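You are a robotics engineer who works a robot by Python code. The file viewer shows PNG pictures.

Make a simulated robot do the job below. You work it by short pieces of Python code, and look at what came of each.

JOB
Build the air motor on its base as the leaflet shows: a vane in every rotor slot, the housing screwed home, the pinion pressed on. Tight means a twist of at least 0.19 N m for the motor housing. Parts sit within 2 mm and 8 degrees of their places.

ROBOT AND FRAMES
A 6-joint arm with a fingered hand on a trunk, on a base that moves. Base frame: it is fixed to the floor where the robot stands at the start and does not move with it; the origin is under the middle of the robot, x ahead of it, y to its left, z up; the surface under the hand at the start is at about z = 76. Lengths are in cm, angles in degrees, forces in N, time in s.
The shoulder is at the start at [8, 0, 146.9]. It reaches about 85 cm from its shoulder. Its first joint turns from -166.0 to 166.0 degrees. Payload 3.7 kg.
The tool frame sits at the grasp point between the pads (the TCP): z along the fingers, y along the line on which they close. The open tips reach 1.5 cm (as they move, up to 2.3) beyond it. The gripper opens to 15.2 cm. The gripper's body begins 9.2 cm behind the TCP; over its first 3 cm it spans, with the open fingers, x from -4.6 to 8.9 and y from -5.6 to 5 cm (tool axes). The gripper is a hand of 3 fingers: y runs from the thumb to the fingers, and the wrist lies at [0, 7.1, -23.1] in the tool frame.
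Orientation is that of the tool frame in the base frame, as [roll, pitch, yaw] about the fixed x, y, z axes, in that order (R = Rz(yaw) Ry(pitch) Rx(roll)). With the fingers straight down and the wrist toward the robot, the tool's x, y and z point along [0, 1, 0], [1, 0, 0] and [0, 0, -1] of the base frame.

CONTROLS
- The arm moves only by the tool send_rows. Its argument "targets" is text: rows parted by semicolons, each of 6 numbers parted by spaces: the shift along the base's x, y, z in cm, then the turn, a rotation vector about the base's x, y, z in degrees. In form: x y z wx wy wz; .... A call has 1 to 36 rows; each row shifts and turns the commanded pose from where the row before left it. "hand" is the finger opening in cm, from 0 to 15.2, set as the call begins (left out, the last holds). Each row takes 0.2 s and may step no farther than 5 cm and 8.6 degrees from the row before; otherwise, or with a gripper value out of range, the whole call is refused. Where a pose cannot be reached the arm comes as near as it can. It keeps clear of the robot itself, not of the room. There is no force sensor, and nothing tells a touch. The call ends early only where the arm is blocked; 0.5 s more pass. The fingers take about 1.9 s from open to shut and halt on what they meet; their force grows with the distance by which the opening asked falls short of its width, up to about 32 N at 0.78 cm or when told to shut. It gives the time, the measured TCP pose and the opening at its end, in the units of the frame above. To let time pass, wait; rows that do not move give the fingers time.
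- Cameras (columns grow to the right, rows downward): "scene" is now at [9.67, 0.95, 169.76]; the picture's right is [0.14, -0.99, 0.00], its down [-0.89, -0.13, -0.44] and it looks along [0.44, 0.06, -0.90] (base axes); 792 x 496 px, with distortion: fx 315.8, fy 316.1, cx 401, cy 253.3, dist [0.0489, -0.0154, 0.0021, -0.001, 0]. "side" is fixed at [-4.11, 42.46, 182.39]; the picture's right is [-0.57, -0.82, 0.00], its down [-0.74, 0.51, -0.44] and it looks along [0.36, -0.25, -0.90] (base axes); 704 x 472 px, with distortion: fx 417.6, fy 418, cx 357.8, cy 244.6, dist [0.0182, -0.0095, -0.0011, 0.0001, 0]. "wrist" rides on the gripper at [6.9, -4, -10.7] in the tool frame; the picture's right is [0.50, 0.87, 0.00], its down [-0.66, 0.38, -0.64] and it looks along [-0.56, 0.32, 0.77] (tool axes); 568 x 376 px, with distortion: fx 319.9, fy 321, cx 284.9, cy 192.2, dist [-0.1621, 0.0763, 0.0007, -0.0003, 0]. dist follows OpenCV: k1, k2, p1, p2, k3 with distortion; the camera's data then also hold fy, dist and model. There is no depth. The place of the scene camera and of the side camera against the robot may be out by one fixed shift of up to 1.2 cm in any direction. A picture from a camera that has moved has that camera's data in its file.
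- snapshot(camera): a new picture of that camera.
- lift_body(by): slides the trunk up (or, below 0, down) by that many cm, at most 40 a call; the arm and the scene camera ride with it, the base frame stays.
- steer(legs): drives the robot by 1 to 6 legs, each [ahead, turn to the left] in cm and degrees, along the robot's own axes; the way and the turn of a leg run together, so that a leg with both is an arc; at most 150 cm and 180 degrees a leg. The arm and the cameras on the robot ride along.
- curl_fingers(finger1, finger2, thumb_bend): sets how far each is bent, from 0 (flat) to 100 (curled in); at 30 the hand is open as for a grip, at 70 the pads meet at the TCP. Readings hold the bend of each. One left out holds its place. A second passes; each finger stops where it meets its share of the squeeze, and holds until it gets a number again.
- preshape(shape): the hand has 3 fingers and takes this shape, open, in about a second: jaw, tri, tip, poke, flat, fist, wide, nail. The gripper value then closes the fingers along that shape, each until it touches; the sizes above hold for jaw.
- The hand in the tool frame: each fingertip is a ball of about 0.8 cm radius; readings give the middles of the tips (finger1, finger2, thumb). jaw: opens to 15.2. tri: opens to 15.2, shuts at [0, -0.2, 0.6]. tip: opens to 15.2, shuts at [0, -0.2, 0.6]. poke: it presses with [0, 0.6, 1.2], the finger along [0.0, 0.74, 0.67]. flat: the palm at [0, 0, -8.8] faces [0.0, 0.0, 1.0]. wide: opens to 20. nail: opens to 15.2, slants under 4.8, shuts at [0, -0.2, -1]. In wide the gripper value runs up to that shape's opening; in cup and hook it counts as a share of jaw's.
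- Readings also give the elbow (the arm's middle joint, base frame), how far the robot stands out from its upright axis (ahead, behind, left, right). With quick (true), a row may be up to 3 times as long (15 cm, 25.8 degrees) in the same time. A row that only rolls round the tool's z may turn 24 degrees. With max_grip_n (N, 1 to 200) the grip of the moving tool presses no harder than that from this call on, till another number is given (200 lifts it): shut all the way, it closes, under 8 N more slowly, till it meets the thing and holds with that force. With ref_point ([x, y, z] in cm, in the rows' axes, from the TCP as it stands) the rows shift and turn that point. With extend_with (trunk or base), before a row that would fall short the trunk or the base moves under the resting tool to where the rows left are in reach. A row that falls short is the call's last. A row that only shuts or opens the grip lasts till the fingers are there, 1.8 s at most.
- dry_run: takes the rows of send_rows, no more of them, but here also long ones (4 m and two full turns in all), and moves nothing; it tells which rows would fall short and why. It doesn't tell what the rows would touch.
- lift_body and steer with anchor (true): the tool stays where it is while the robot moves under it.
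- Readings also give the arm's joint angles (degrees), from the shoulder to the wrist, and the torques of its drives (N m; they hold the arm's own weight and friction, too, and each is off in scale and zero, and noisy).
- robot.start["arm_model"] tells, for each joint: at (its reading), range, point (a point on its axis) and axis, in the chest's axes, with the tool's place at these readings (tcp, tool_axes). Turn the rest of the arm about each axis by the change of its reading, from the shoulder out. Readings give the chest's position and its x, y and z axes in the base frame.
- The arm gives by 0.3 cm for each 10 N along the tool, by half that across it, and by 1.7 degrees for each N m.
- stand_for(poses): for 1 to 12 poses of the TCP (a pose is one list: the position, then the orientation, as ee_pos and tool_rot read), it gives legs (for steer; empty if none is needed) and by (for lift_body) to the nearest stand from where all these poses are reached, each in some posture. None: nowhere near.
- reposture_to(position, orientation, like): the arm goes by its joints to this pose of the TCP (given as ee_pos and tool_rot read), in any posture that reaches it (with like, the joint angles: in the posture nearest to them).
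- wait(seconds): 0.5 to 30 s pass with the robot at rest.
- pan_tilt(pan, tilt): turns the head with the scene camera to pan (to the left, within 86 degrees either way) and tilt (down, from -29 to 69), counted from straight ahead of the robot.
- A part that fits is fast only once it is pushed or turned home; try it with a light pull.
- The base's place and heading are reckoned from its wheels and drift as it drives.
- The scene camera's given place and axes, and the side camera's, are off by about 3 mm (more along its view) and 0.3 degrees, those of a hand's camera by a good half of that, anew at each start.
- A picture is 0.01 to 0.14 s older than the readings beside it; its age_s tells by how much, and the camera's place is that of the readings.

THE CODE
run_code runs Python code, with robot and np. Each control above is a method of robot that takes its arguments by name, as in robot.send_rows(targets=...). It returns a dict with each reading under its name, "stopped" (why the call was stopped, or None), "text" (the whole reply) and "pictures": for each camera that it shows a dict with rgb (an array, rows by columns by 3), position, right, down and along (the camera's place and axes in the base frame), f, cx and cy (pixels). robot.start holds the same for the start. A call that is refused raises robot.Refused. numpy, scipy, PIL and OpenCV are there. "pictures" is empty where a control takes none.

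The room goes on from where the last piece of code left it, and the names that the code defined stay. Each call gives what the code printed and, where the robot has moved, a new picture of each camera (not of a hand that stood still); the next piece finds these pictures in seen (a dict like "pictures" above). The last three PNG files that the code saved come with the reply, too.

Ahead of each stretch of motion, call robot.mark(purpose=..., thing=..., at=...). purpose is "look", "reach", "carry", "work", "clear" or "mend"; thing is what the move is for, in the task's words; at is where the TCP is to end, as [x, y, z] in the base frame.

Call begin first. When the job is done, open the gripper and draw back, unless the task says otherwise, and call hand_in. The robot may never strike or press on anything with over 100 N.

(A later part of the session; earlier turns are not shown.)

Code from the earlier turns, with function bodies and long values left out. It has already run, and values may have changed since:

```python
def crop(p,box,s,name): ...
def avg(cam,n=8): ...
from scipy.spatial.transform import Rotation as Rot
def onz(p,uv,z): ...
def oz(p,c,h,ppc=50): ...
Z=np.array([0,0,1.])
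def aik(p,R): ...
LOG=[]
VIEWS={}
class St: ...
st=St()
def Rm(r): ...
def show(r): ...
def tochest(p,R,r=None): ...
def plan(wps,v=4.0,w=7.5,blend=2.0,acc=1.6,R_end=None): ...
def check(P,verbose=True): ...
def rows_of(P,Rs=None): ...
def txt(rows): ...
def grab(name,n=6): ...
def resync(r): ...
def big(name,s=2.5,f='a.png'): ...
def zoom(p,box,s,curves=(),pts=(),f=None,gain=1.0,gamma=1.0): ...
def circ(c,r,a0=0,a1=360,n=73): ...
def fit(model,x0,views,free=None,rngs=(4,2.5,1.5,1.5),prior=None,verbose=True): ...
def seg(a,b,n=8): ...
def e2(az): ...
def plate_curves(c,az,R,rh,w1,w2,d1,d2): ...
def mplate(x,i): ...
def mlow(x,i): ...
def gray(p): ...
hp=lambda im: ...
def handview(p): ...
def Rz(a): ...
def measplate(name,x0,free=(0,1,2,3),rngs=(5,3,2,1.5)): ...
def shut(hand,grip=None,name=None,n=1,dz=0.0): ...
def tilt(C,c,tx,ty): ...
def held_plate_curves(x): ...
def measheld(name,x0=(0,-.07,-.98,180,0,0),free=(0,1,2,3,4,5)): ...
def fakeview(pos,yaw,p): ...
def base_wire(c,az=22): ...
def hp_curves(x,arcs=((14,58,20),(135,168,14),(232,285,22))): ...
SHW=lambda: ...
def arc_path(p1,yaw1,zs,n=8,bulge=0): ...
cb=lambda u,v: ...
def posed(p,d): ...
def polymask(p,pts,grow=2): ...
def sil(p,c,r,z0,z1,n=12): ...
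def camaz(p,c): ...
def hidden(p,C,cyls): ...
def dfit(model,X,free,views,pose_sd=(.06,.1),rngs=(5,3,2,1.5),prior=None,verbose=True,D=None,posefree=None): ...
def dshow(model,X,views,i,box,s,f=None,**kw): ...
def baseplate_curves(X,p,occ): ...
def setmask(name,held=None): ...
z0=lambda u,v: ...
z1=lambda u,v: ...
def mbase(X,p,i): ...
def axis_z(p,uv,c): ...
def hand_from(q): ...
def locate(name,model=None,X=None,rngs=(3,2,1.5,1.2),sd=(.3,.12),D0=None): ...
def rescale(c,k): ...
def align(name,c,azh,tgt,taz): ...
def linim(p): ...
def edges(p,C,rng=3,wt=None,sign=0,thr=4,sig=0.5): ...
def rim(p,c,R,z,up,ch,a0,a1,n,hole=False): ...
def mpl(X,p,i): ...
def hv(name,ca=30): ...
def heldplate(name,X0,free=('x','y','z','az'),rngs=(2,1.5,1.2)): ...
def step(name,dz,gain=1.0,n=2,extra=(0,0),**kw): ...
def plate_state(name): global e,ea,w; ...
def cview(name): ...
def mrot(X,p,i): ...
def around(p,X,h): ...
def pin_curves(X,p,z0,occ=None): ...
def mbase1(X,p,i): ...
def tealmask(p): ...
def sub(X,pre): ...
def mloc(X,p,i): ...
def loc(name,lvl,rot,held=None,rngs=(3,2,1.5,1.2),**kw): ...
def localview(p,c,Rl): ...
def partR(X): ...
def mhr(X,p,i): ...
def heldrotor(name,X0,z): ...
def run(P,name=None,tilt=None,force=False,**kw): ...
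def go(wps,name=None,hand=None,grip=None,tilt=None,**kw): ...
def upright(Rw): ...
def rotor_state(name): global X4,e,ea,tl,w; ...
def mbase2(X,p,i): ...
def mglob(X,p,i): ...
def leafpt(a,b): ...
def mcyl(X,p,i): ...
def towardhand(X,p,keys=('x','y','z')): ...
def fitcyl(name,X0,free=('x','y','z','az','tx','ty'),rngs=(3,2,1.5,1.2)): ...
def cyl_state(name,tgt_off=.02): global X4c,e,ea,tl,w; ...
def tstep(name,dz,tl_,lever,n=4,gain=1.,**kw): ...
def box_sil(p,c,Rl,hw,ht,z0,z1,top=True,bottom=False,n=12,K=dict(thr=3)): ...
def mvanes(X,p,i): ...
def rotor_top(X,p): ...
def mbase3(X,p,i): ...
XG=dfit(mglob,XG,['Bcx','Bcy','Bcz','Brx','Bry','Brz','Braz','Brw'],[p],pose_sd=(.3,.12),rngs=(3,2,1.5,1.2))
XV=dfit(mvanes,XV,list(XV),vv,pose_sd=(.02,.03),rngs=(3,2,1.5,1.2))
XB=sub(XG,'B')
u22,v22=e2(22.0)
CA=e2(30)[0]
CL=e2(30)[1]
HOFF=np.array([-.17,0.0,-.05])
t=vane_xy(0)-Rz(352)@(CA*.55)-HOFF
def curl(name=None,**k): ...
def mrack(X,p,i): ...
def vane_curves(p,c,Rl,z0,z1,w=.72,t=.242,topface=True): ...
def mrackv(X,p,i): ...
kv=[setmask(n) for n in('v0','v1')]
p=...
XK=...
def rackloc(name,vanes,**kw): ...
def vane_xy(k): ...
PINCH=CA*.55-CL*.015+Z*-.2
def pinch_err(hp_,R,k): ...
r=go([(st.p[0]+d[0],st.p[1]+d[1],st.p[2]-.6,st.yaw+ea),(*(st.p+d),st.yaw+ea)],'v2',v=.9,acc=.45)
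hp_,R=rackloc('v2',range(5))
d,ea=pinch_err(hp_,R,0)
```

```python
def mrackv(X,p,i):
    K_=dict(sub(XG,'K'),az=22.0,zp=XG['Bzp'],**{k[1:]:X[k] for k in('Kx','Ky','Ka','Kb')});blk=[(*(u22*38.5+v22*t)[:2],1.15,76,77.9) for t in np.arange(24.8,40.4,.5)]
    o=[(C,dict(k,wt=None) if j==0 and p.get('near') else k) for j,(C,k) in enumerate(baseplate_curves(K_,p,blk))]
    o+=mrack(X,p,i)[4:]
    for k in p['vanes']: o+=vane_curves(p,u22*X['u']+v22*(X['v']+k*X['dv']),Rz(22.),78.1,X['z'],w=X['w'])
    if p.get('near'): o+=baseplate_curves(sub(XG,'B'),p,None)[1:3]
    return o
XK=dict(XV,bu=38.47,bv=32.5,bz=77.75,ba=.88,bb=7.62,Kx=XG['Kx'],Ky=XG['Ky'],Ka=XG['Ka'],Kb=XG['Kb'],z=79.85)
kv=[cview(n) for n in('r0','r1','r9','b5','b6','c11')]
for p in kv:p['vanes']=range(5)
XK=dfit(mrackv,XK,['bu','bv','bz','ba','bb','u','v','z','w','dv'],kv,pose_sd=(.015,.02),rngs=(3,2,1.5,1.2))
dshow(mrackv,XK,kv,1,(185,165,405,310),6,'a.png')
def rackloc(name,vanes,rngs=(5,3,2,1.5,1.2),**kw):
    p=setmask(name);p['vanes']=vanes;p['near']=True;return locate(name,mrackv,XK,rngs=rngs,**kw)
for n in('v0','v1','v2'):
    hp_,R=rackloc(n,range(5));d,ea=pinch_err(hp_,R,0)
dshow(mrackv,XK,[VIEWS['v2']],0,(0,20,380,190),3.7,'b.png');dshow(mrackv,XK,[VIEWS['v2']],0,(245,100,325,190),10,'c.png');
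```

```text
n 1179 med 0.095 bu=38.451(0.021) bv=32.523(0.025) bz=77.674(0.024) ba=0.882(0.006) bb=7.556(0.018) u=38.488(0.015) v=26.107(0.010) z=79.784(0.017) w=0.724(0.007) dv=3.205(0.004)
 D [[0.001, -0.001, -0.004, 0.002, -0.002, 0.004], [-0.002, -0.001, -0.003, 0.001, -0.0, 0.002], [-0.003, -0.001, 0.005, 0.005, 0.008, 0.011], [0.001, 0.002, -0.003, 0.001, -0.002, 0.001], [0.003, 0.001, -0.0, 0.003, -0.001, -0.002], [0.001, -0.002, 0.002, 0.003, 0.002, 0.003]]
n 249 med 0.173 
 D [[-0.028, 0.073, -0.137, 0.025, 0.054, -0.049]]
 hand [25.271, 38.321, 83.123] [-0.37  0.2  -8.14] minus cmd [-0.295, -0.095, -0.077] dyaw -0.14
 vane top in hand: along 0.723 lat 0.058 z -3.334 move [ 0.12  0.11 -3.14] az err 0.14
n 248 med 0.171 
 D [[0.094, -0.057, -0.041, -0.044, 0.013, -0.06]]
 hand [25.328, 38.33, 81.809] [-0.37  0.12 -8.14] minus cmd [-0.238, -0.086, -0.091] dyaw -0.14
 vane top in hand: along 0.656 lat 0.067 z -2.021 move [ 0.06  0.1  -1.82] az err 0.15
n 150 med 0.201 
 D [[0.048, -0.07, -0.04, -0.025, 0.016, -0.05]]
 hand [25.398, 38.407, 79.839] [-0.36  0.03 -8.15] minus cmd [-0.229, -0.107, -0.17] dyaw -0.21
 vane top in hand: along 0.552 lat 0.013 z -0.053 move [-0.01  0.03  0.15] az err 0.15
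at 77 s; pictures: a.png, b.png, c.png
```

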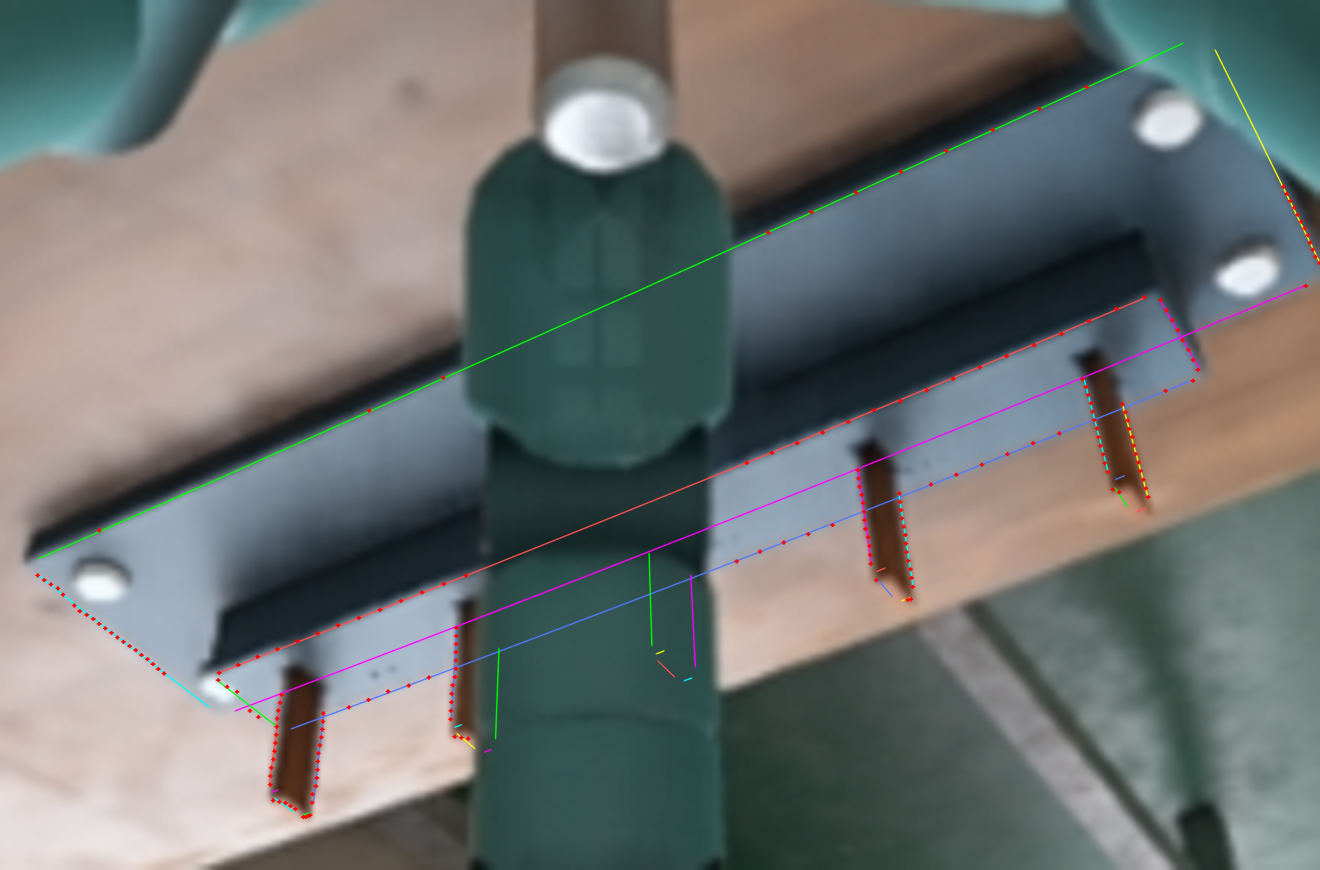

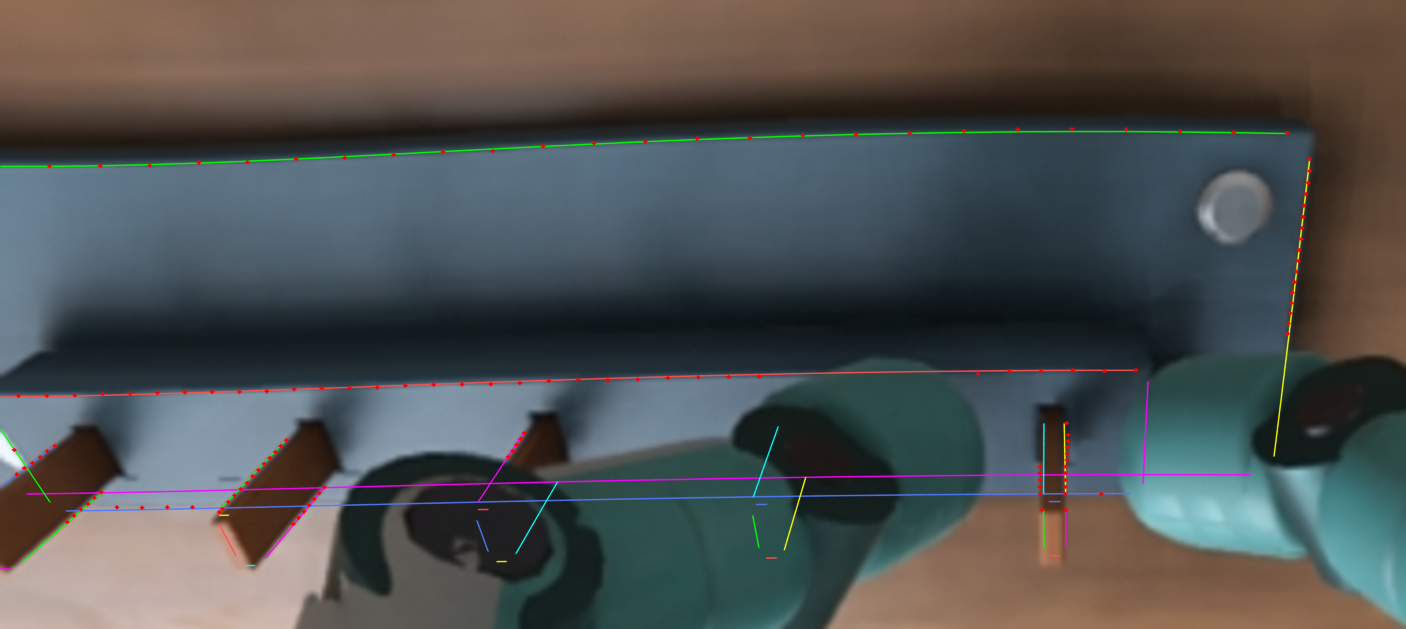

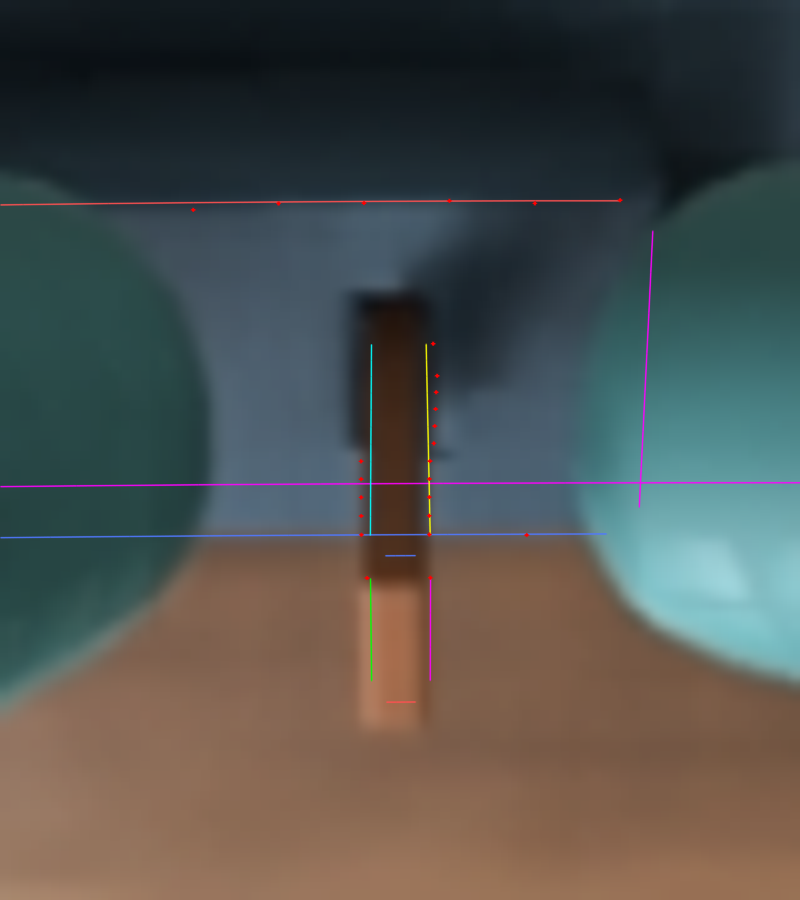

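```python
def vane_curves(p,c,Rl,z0,z1,w=.72,t=.25):
    o=box_sil(p,c,Rl,w/2,t/2,z0,z1-.15,K=dict(thr=3,wt=(-.3,.3,.6)));cam=Rl.T@(np.array(p['position'])-c);su=np.sign(cam[0]);sv=np.sign(cam[1]);K=dict(thr=3,wt=(.5,.4,.2));ex=[]
    if abs(cam[0])>.5*abs(cam[1]): ex.append((seg([su*w/2,-t*.2,z1],[su*w/2,t*.2,z1],4),K))
    if abs(cam[1])>.5*abs(cam[0]): ex.append((seg([-w*.3,sv*t/2,z1],[w*.3,sv*t/2,z1],6),K))
    if abs(cam[1])<1.5: ex.append((seg([-su*w/2,-t*.2,z1],[-su*w/2,t*.2,z1],4),K))
    return o+[(C@Rl.T+c,k) for C,k in ex]
def mrackv(X,p,i):
    K_=dict(sub(XG,'K'),az=22.0,zp=XG['Bzp'],**{k[1:]:X[k] for k in('Kx','Ky','Ka','Kb')});blk=[(*(u22*38.5+v22*t)[:2],1.15,76,77.9) for t in np.arange(24.8,40.4,.5)]
    o=[(C,dict(k,wt=None) if j==0 and p.get('near') else k) for j,(C,k) in enumerate(baseplate_curves(K_,p,blk))]
    o+=mrack(X,p,i)[4:]
    for k in p['vanes']: o+=vane_curves(p,u22*X['u']+v22*(X['v']+k*X['dv']),Rz(22.),78.5 if p.get('near') else 78.1,X['z'],w=X['w'],t=X['t'])
    if p.get('near'): o+=baseplate_curves(sub(XG,'B'),p,None)[1:3]
    return o
kv=[cview(n) for n in('r0','r1','r9','b5','b6','c11','v0','v1','v2')]
for p in kv:p['vanes']=range(5)
XK.update(z=79.95,t=.26)
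XK=dfit(mrackv,XK,['bu','bv','bz','ba','bb','u','v','z','w','dv','t'],kv,pose_sd=(.03,.03),rngs=(2.5,2,1.5,1.2))
for n in('v0','v1','v2'):
    hp_,R=rackloc(n,range(5),rngs=(3,2,1.5,1.2));d,ea=pinch_err(hp_,R,0)
dshow(mrackv,XK,[VIEWS['v2']],0,(0,20,380,190),3.7,'b.png');dshow(mrackv,XK,[VIEWS['v2']],0,(245,100,325,190),10,'c.png');
```

```text
n 1816 med 0.105 bu=38.448(0.011) bv=32.524(0.014) bz=77.672(0.016) ba=0.876(0.003) bb=7.561(0.011) u=38.473(0.009) v=26.114(0.005) z=79.955(0.013) w=0.690(0.005) dv=3.206(0.004) t=0.267(0.006)
 D [[-0.005, 0.001, -0.007, 0.002, -0.001, 0.007], [-0.005, 0.001, -0.003, 0.003, 0.001, 0.005], [-0.005, -0.005, -0.007, 0.006, 0.006, 0.017], [0.004, -0.005, 0.004, 0.009, 0.003, 0.008], [0.001, -0.006, 0.005, 0.005, 0.003, 0.003], [0.001, -0.006, 0.004, 0.005, 0.003, 0.008], [-0.002, -0.003, -0.001, 0.009, 0.004, 0.013], [-0.001, -0.003, 0.003, 0.009, 0.004, 0.012], [0.001, -0.006, -0.006, 0.004, 0.005, 0.005]]
n 274 med 0.140 
 D [[-0.032, 0.065, -0.139, 0.053, 0.049, -0.033]]
 hand [25.269, 38.316, 83.12] [-0.35  0.2  -8.13] minus cmd [-0.297, -0.1, -0.08] dyaw -0.13
 vane top in hand: along 0.710 lat 0.066 z -3.160 move [ 0.1   0.12 -2.96] az err 0.13
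n 274 med 0.128 
 D [[0.096, -0.075, -0.041, 0.019, 0.023, -0.054]]
 hand [25.328, 38.323, 81.808] [-0.31  0.14 -8.14] minus cmd [-0.238, -0.093, -0.092] dyaw -0.14
 vane top in hand: along 0.643 lat 0.078 z -1.849 move [ 0.05  0.11 -1.65] az err 0.14
n 149 med 0.166 
 D [[0.059, -0.089, -0.056, 0.027, 0.069, -0.052]]
 hand [25.399, 38.398, 79.827] [-0.31  0.09 -8.15] minus cmd [-0.228, -0.116, -0.182] dyaw -0.21
 vane top in hand: along 0.539 lat 0.028 z 0.130 move [-0.03  0.04  0.33] az err 0.15
at 77 s; pictures: b.png, c.png
```

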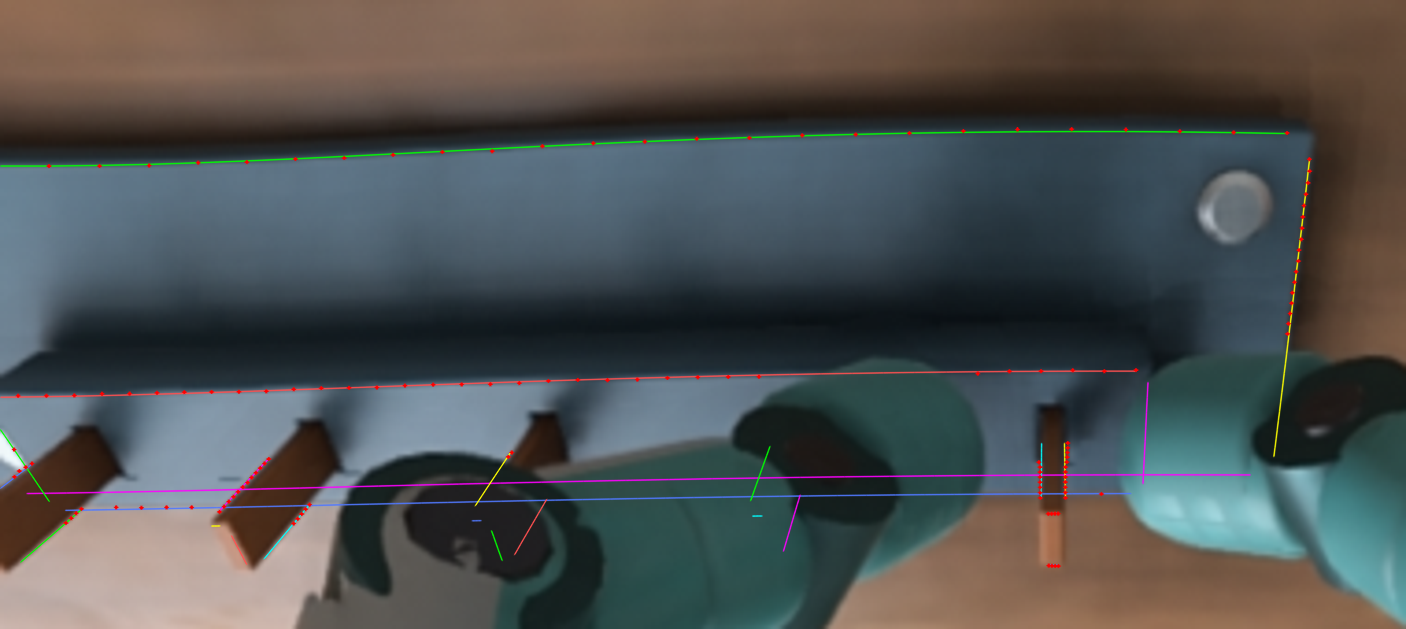

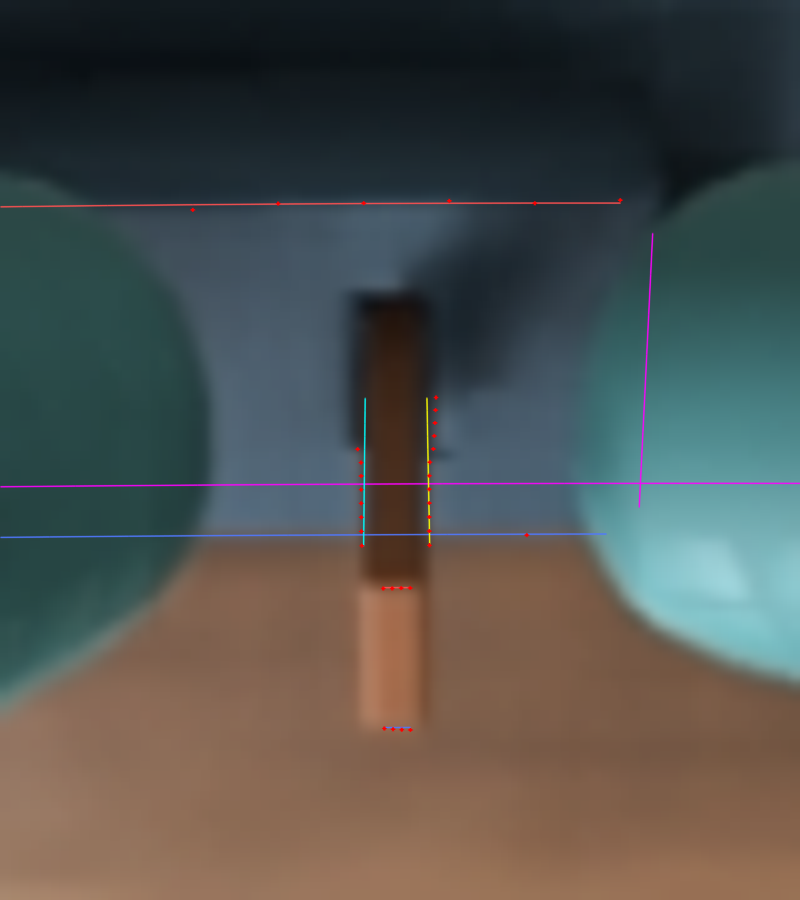

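```python
r=curl('v3',finger1=69.4,thumb_bend=69.4)
zoom(VIEWS['v3'],(235,100,335,195),9,f='a.png',gamma=.8);
```

```text
t 78.2 stop None ee [25.56, 38.38, 80.03] [179.7, 0.1, -8.1] w 0.33 | cmd [25.63 38.51 80.01] 352.1
  q [-114.2, 11.3, 0.0, 79.7, -16.5, -54.4, -153.6] tq [-0.2, 7.96, -0.49, 3.06, -0.25, 0.69, -0.04] tips [[0.85, 0.58, 0.72], [-4.0, 2.36, 0.57], [-0.03, -1.01, 0.55]] bend [69.0, 50.0, 69.0] chest [24.97, -2.29, 138.8] [24.69, -2.33, -10.8]
at 78 s; pictures: scene, wrist, side, a.png
```

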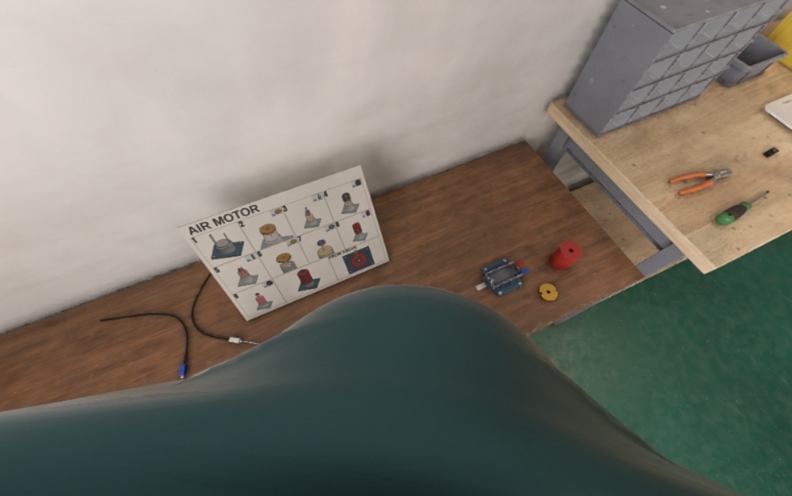

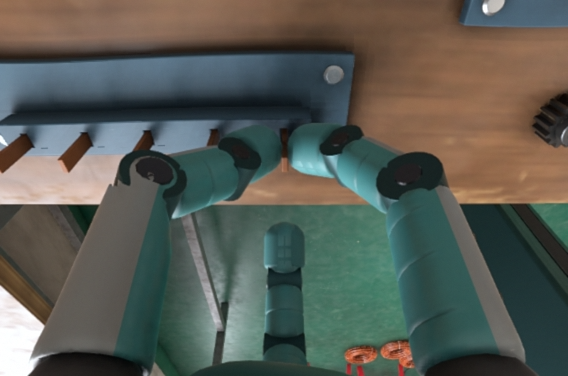

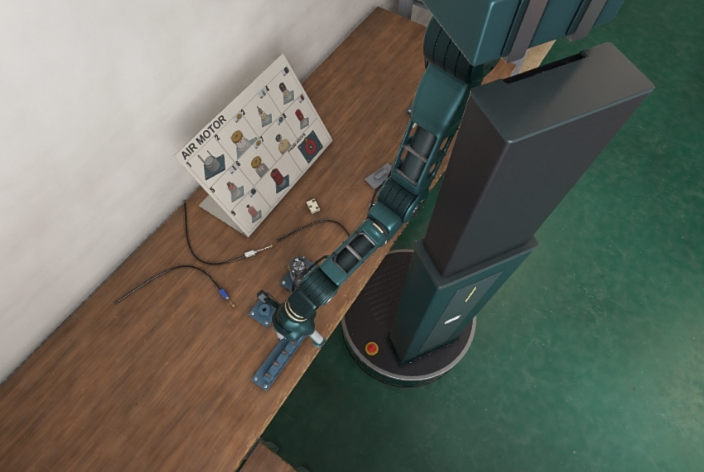

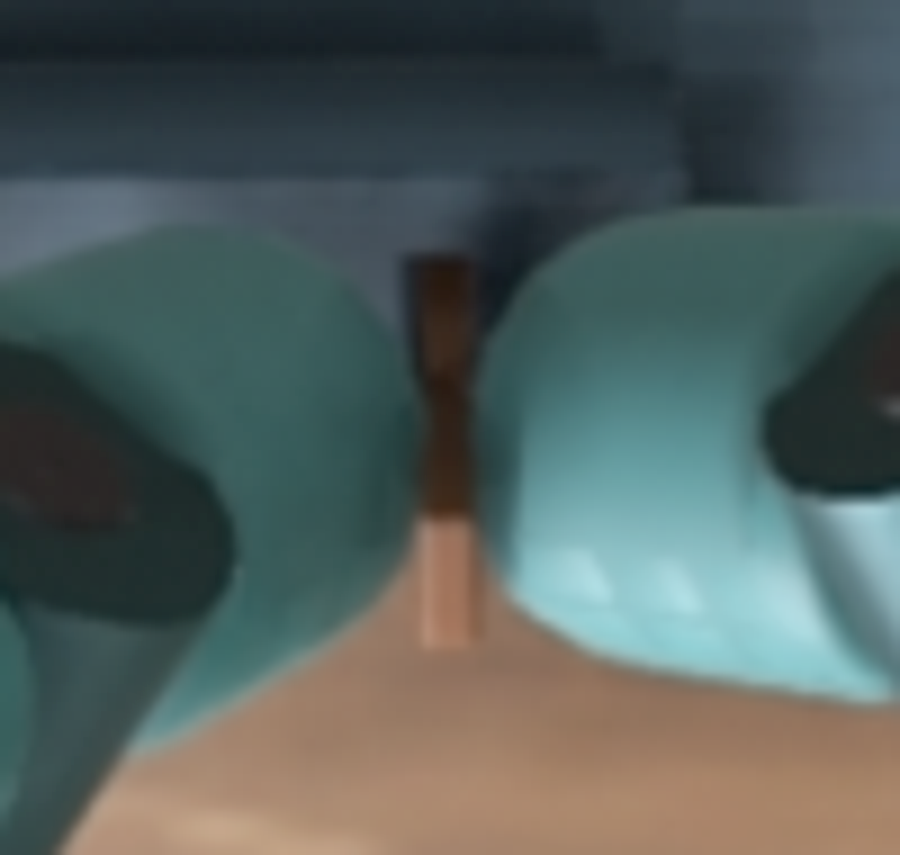

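```python
robot.mark(purpose='carry',thing='vane 1',at=[39.5,30.3,86.7])
P=np.array([[st.p[0],st.p[1],st.p[2]+d,st.yaw] for d in(.3,.8,1.5,2.4,3.0)])
r=run(P,'v4');zoom(VIEWS['v4'],(235,85,335,195),9,f='a.png',gamma=.7);
```

```text
rows 5 min margin 16.0 at 4 end q [-114.03   10.85    0.     87.03  -15.28  -60.69 -156.04]
t 79.6 stop None ee [25.39, 38.43, 83.04] [179.7, 0.2, -8.1] w 0.35 | cmd [25.63 38.51 83.01] 352.1
  q [-114.3, 11.0, 0.0, 86.8, -15.4, -60.9, -155.6] tq [-0.15, 7.61, -0.49, 3.17, -0.22, 0.67, -0.05] tips [[0.85, 0.58, 0.72], [-4.0, 2.36, 0.57], [-0.03, -1.01, 0.55]] bend [69.0, 50.0, 69.0] chest [24.97, -2.29, 138.8] [24.69, -2.33, -10.8]
at 80 s; pictures: scene, wrist, side, a.png
```

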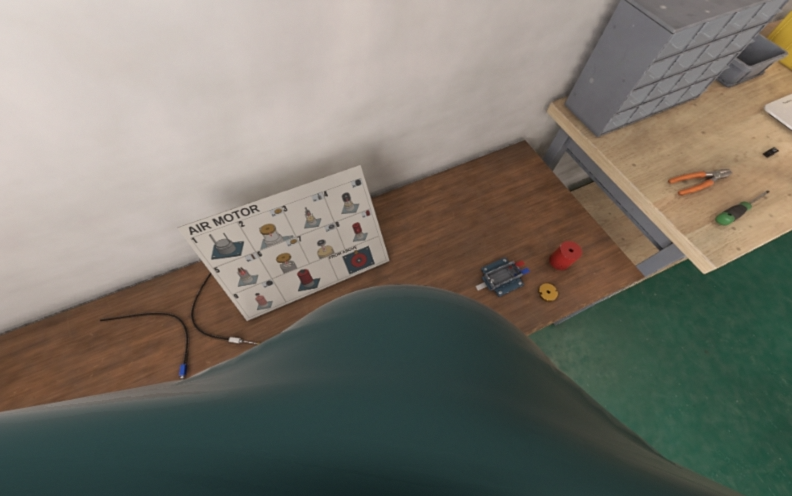

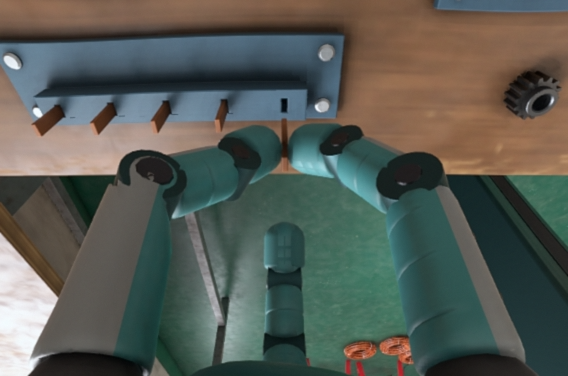

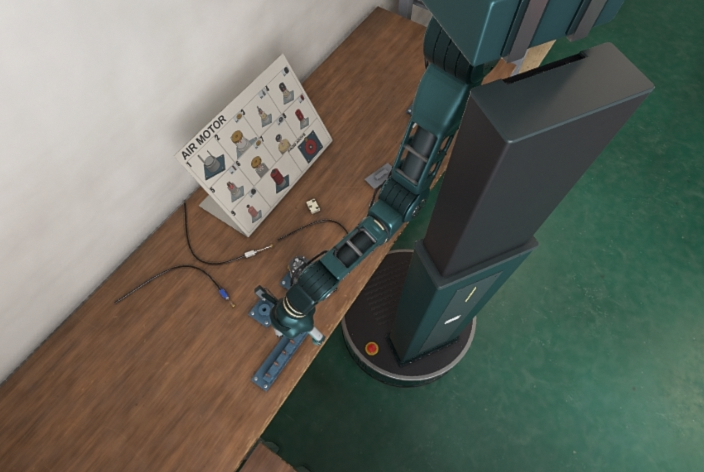

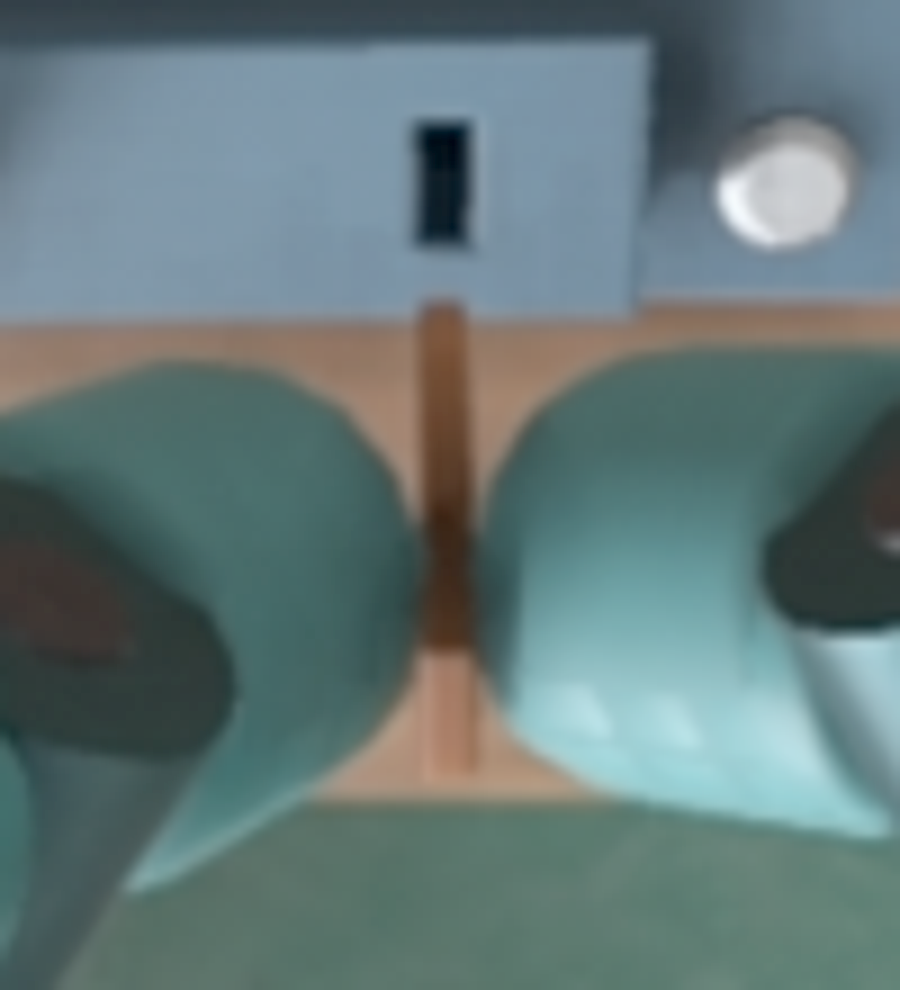

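```python
def vaneR(X): return Rz(30+X.get('tw',0))@Rot.from_rotvec(np.radians([X['tl'],X['ta'],0])).as_matrix()
def vanetop(X): return CA*X['a']+CL*X['l']+Z*X['z']
def mhv(X,p,i):
    c=vanetop(X);Rl=vaneR(X);w_,t_,L=.70,X['t'],X['L'];K=dict(thr=2.5,nomask=True);ex=[]
    for s in(1,-1):
        ex.append((seg([w_/2,s*t_/2,-L+.2],[w_/2,s*t_/2,-L+1.35],10),K));ex.append((seg([-.22,s*t_/2,0],[.05,s*t_/2,0],4),dict(K,w=.7)))
    ex.append((seg([w_/2,-t_*.2,-L],[w_/2,t_*.2,-L],5),K));ex.append((seg([w_/2,-t_*.2,0],[w_/2,t_*.2,0],5),K));ex.append((seg([-w_/2,-t_*.2,0],[-w_/2,t_*.2,0],5),dict(K,w=.5)))
    return [(C@Rl.T+c,k) for C,k in ex]
def heldvane(name,X0,free=('a','l','tl','ta','t'),rngs=(2.5,1.5,1.2)):
    h=hv(name);X=dfit(mhv,X0,list(free),[h],pose_sd=None,rngs=rngs,prior=lambda Y:[(Y['t']-.275)/.01]);b=vanetop(X)+vaneR(X)@[0,0,-X['L']];print(' bottom along %.3f lat %.3f z %.3f'%(b@CA,b@CL,b[2]));return X,b,h
hp_,R=rackloc('v3',range(1,5),rngs=(3,2,1.5,1.2));pinch_err(hp_,R,0)
HV=dict(a=.58,l=0,z=(R.T@(vane_xy(0)+Z*XK['z']-hp_))[2],tl=0,ta=0,t=.275,L=3.42)
HV,b,h=heldvane('v4',HV);dshow(mhv,HV,[h],0,(255,105,315,185),12,'a.png')
def slot_target(az,rad):
    XB=sub(XG,'B');return np.array([XB['x']+XB['rx'],XB['y']+XB['ry'],0])+e2(az)[0]*rad
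saz=XG['Braz'];yw=saz-30+360;t=slot_target(saz,1.08)-Rz(yw)@b-HOFF
r=go([(st.p[0]+1,st.p[1]-.5,89,st.yaw),(t[0]-3,t[1]+1.8,92.3,yw+3),(t[0],t[1],92.3,yw),(t[0],t[1],90.0,yw)],'v5',v=3.2,acc=1.0,blend=3);big('v5',f='b.png')
```

```text
n 165 med 0.175 
 D [[0.042, -0.066, -0.021, -0.02, -0.019, -0.051]]
 hand [25.374, 38.391, 79.903] [-0.3   0.02 -8.15] minus cmd [-0.253, -0.123, -0.106] dyaw -0.22
 vane top in hand: along 0.565 lat 0.025 z 0.053 move [-0.    0.04  0.25] az err 0.15
n 34 med 0.025 a=0.520(0.010) l=0.008(0.015) tl=0.997(0.332) ta=-0.379(0.267) t=0.275(0.007)
 bottom along 0.543 lat 0.068 z -3.366
rows 11 min margin 8.7 at 8 end q [ -93.57   -0.82    0.    117.06  -12.41  -78.1  -162.56]
t 82.4 stop None ee [39.35, 30.26, 89.98] [179.8, 0.1, -26.7] w 0.3 | cmd [39.61 30.3  90.  ] 333.5
  q [-94.0, -0.9, 0.0, 117.0, -12.6, -78.2, -162.0] tq [-0.52, 5.42, -0.45, 2.95, -0.26, 0.65, -0.02] tips [[0.85, 0.58, 0.72], [-4.0, 2.36, 0.57], [-0.03, -1.01, 0.55]] bend [69.0, 50.0, 69.0] chest [24.98, -2.32, 138.8] [24.69, -2.33, -10.8]
at 83 s; pictures: scene, wrist, side, a.png, b.png
```

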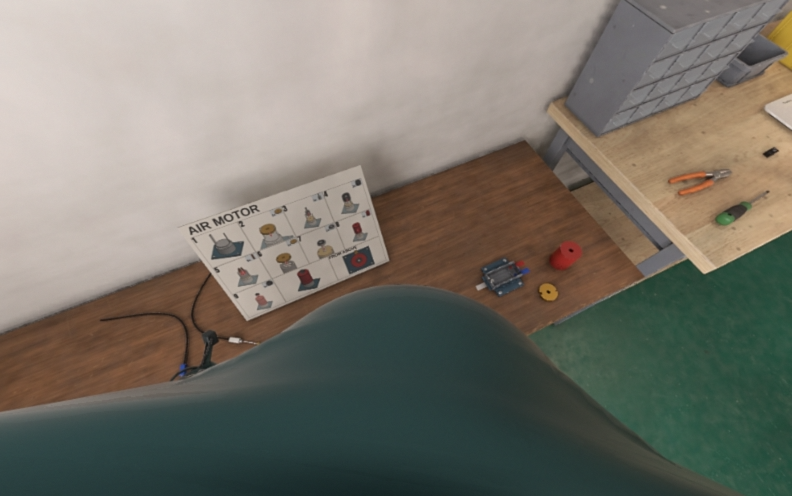

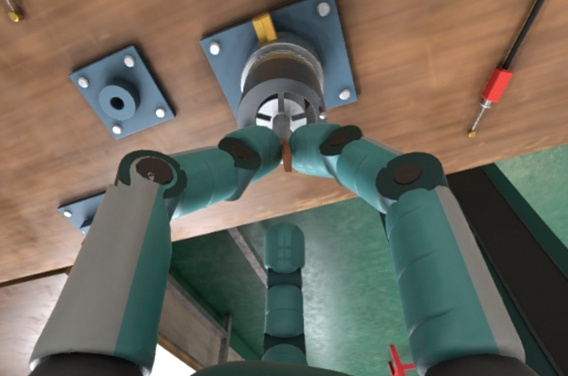

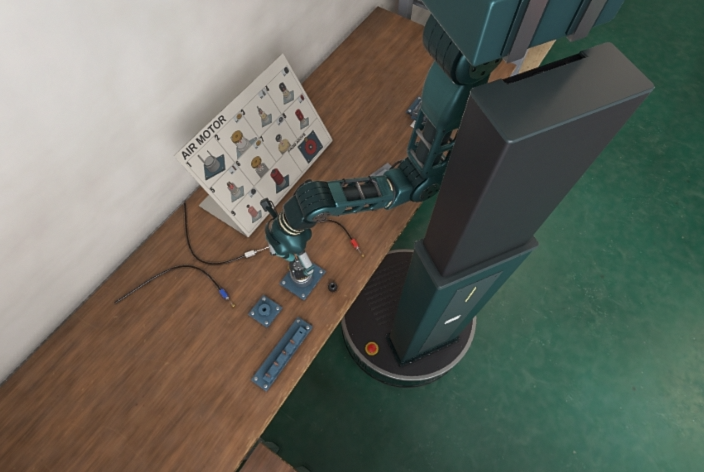

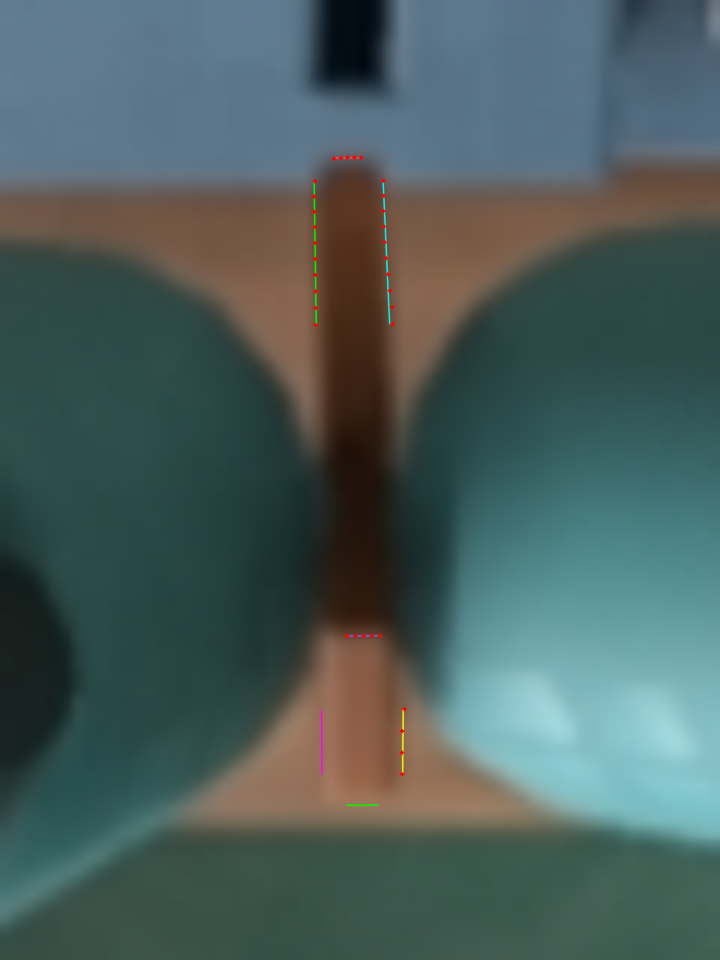

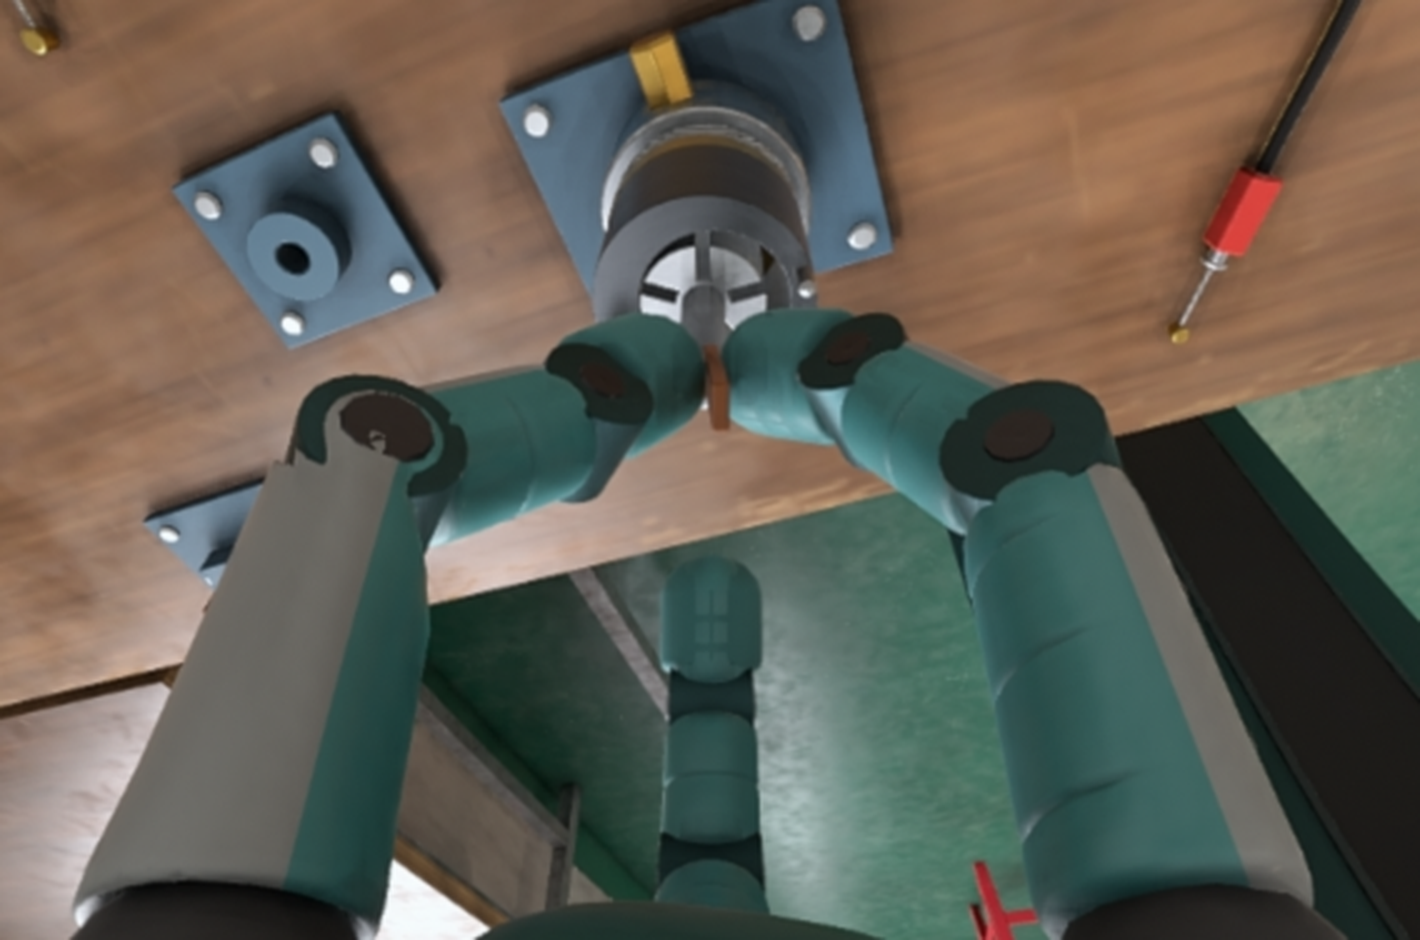

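```python
zoom(VIEWS['v5'],(245,85,325,185),11,f='a.png',gamma=.7)
hp_,R=loc('v5',3,False,held=np.array([CA*.5+Z*.2+CL*.3,CA*.5+Z*.2-CL*.3,CA*.5-Z*2+CL*.3,CA*.5-Z*2-CL*.3,CA*1.5-Z*1+CL*.3]))
s=R.T@(slot_target(0,0)+Z*88.08-hp_);print('shaft top in hand: along %.2f lat %.2f z %.2f'%(s@CA,s@CL,s[2]))
sd_=avg('side',3);crop(sd_,(270,230,330,300),14,'b.png')
P=plan([(0,0,0,0)])[:0]
for n,p_,y_,r_ in LOG[-2:]:print(n,p_,y_)
```

```text
n 296 med 0.133 
 D [[0.084, 0.126, 0.051, -0.08, 0.042, 0.037]]
 hand [39.266, 30.134, 89.99] [ -0.31   0.14 -26.75] minus cmd [-0.343, -0.165, -0.01] dyaw -0.22
shaft top in hand: along -0.35 lat 0.23 z -1.91
side diff 0.7998964753466872
v4 [25.63 38.51 83.01] 352.06595497726653
v5 [39.61 30.3  90.  ] 333.4683378412738
at 83 s; pictures: a.png, b.png
```

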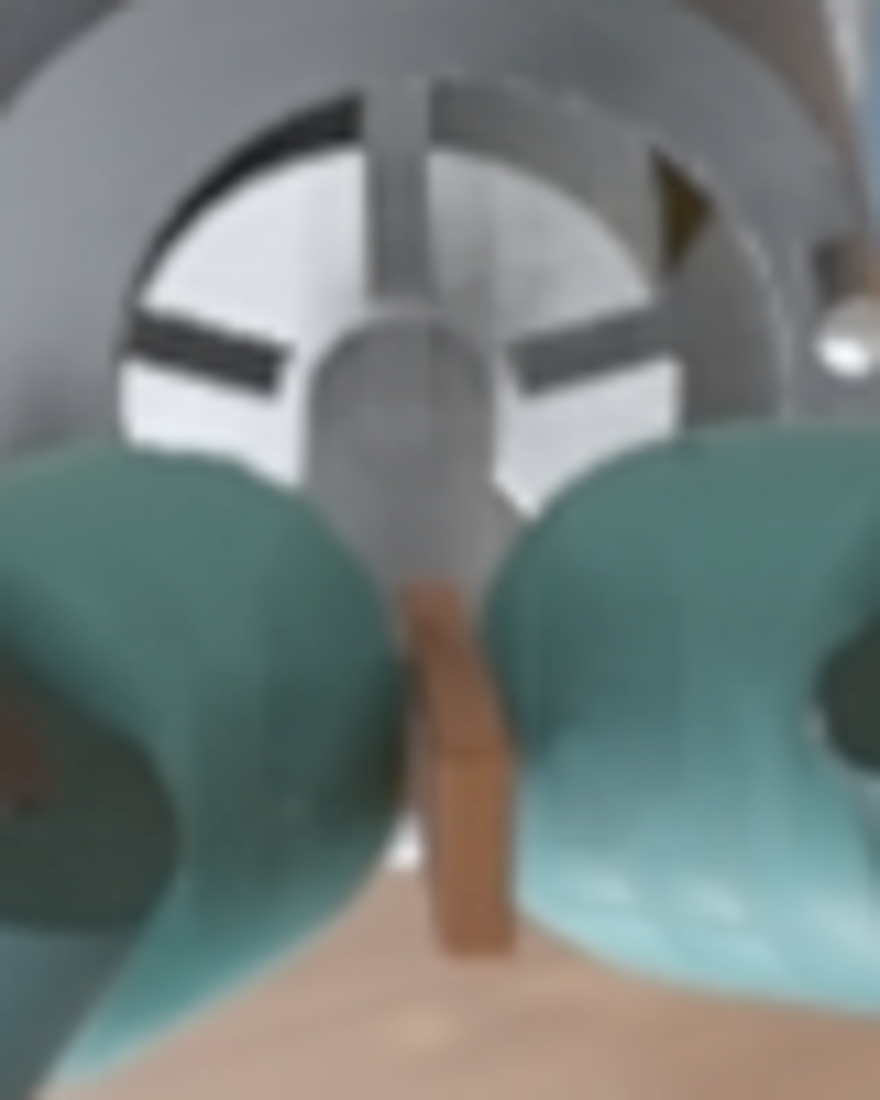

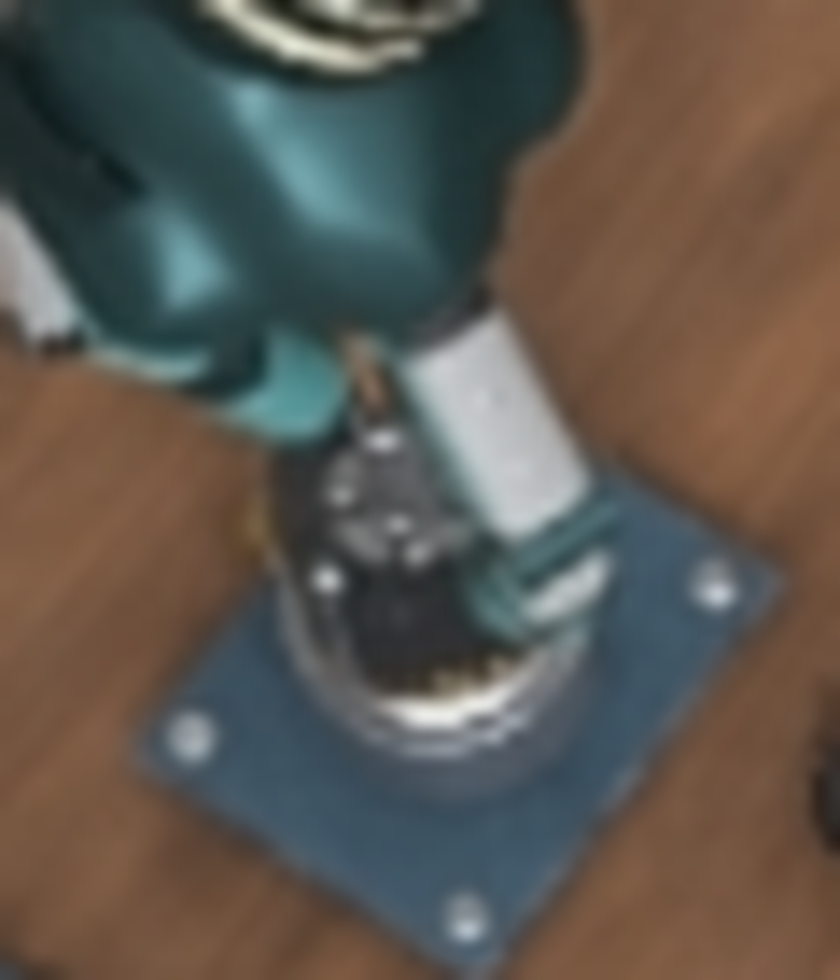

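```python
robot.mark(purpose='mend',thing='vane 1',at=[40.1,30.5,89.5])
d=R@(CA*.55+CL*.2)
r=run(np.array([[st.p[0],st.p[1],st.p[2]+.15,st.yaw],[st.p[0]+d[0]*.6,st.p[1]+d[1]*.6,st.p[2]+.2,st.yaw],[st.p[0]+d[0],st.p[1]+d[1],st.p[2]+.15,st.yaw]]),'v6')
vpts=np.array([CA*a+Z*z+CL*l for a in(0,1.5) for z in(1,-2) for l in(-.25,.25)])
def shaft_in_hand(name,held=None):
    hp_,R=loc(name,3,False,held=vpts if held is None else held);s=R.T@(slot_target(0,0)+Z*88.08-hp_);print(' shaft top in hand: along %.3f lat %.3f z %.3f'%(s@CA,s@CL,s[2]));return hp_,R,s
hp_,R,s=shaft_in_hand('v6');zoom(VIEWS['v6'],(255,120,315,185),16,f='a.png',gamma=.7);
```

```text
rows 3 min margin 8.5 at 2 end q [ -92.58   -0.21    0.    116.71  -11.77  -78.18 -163.51]
t 83.4 stop None ee [39.94, 30.38, 90.2] [179.8, 0.1, -26.7] w 0.3 | cmd [40.15 30.53 90.15] 333.5
  q [-92.8, -0.3, 0.0, 116.7, -11.9, -78.3, -163.1] tq [-0.1, 5.54, -0.46, 2.87, -0.15, 0.87, -0.07] tips [[0.85, 0.58, 0.72], [-4.0, 2.36, 0.57], [-0.03, -1.01, 0.55]] bend [69.0, 50.0, 69.0] chest [24.98, -2.28, 138.8] [24.69, -2.33, -10.8]
n 269 med 0.125 
 D [[0.106, 0.033, 0.045, -0.057, -0.003, -0.03]]
 hand [39.857, 30.397, 90.177] [ -0.31   0.16 -26.71] minus cmd [-0.29, -0.133, 0.027] dyaw -0.18
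 shaft top in hand: along -0.949 lat -0.001 z -2.101
at 83 s; pictures: scene, wrist, side, a.png
```

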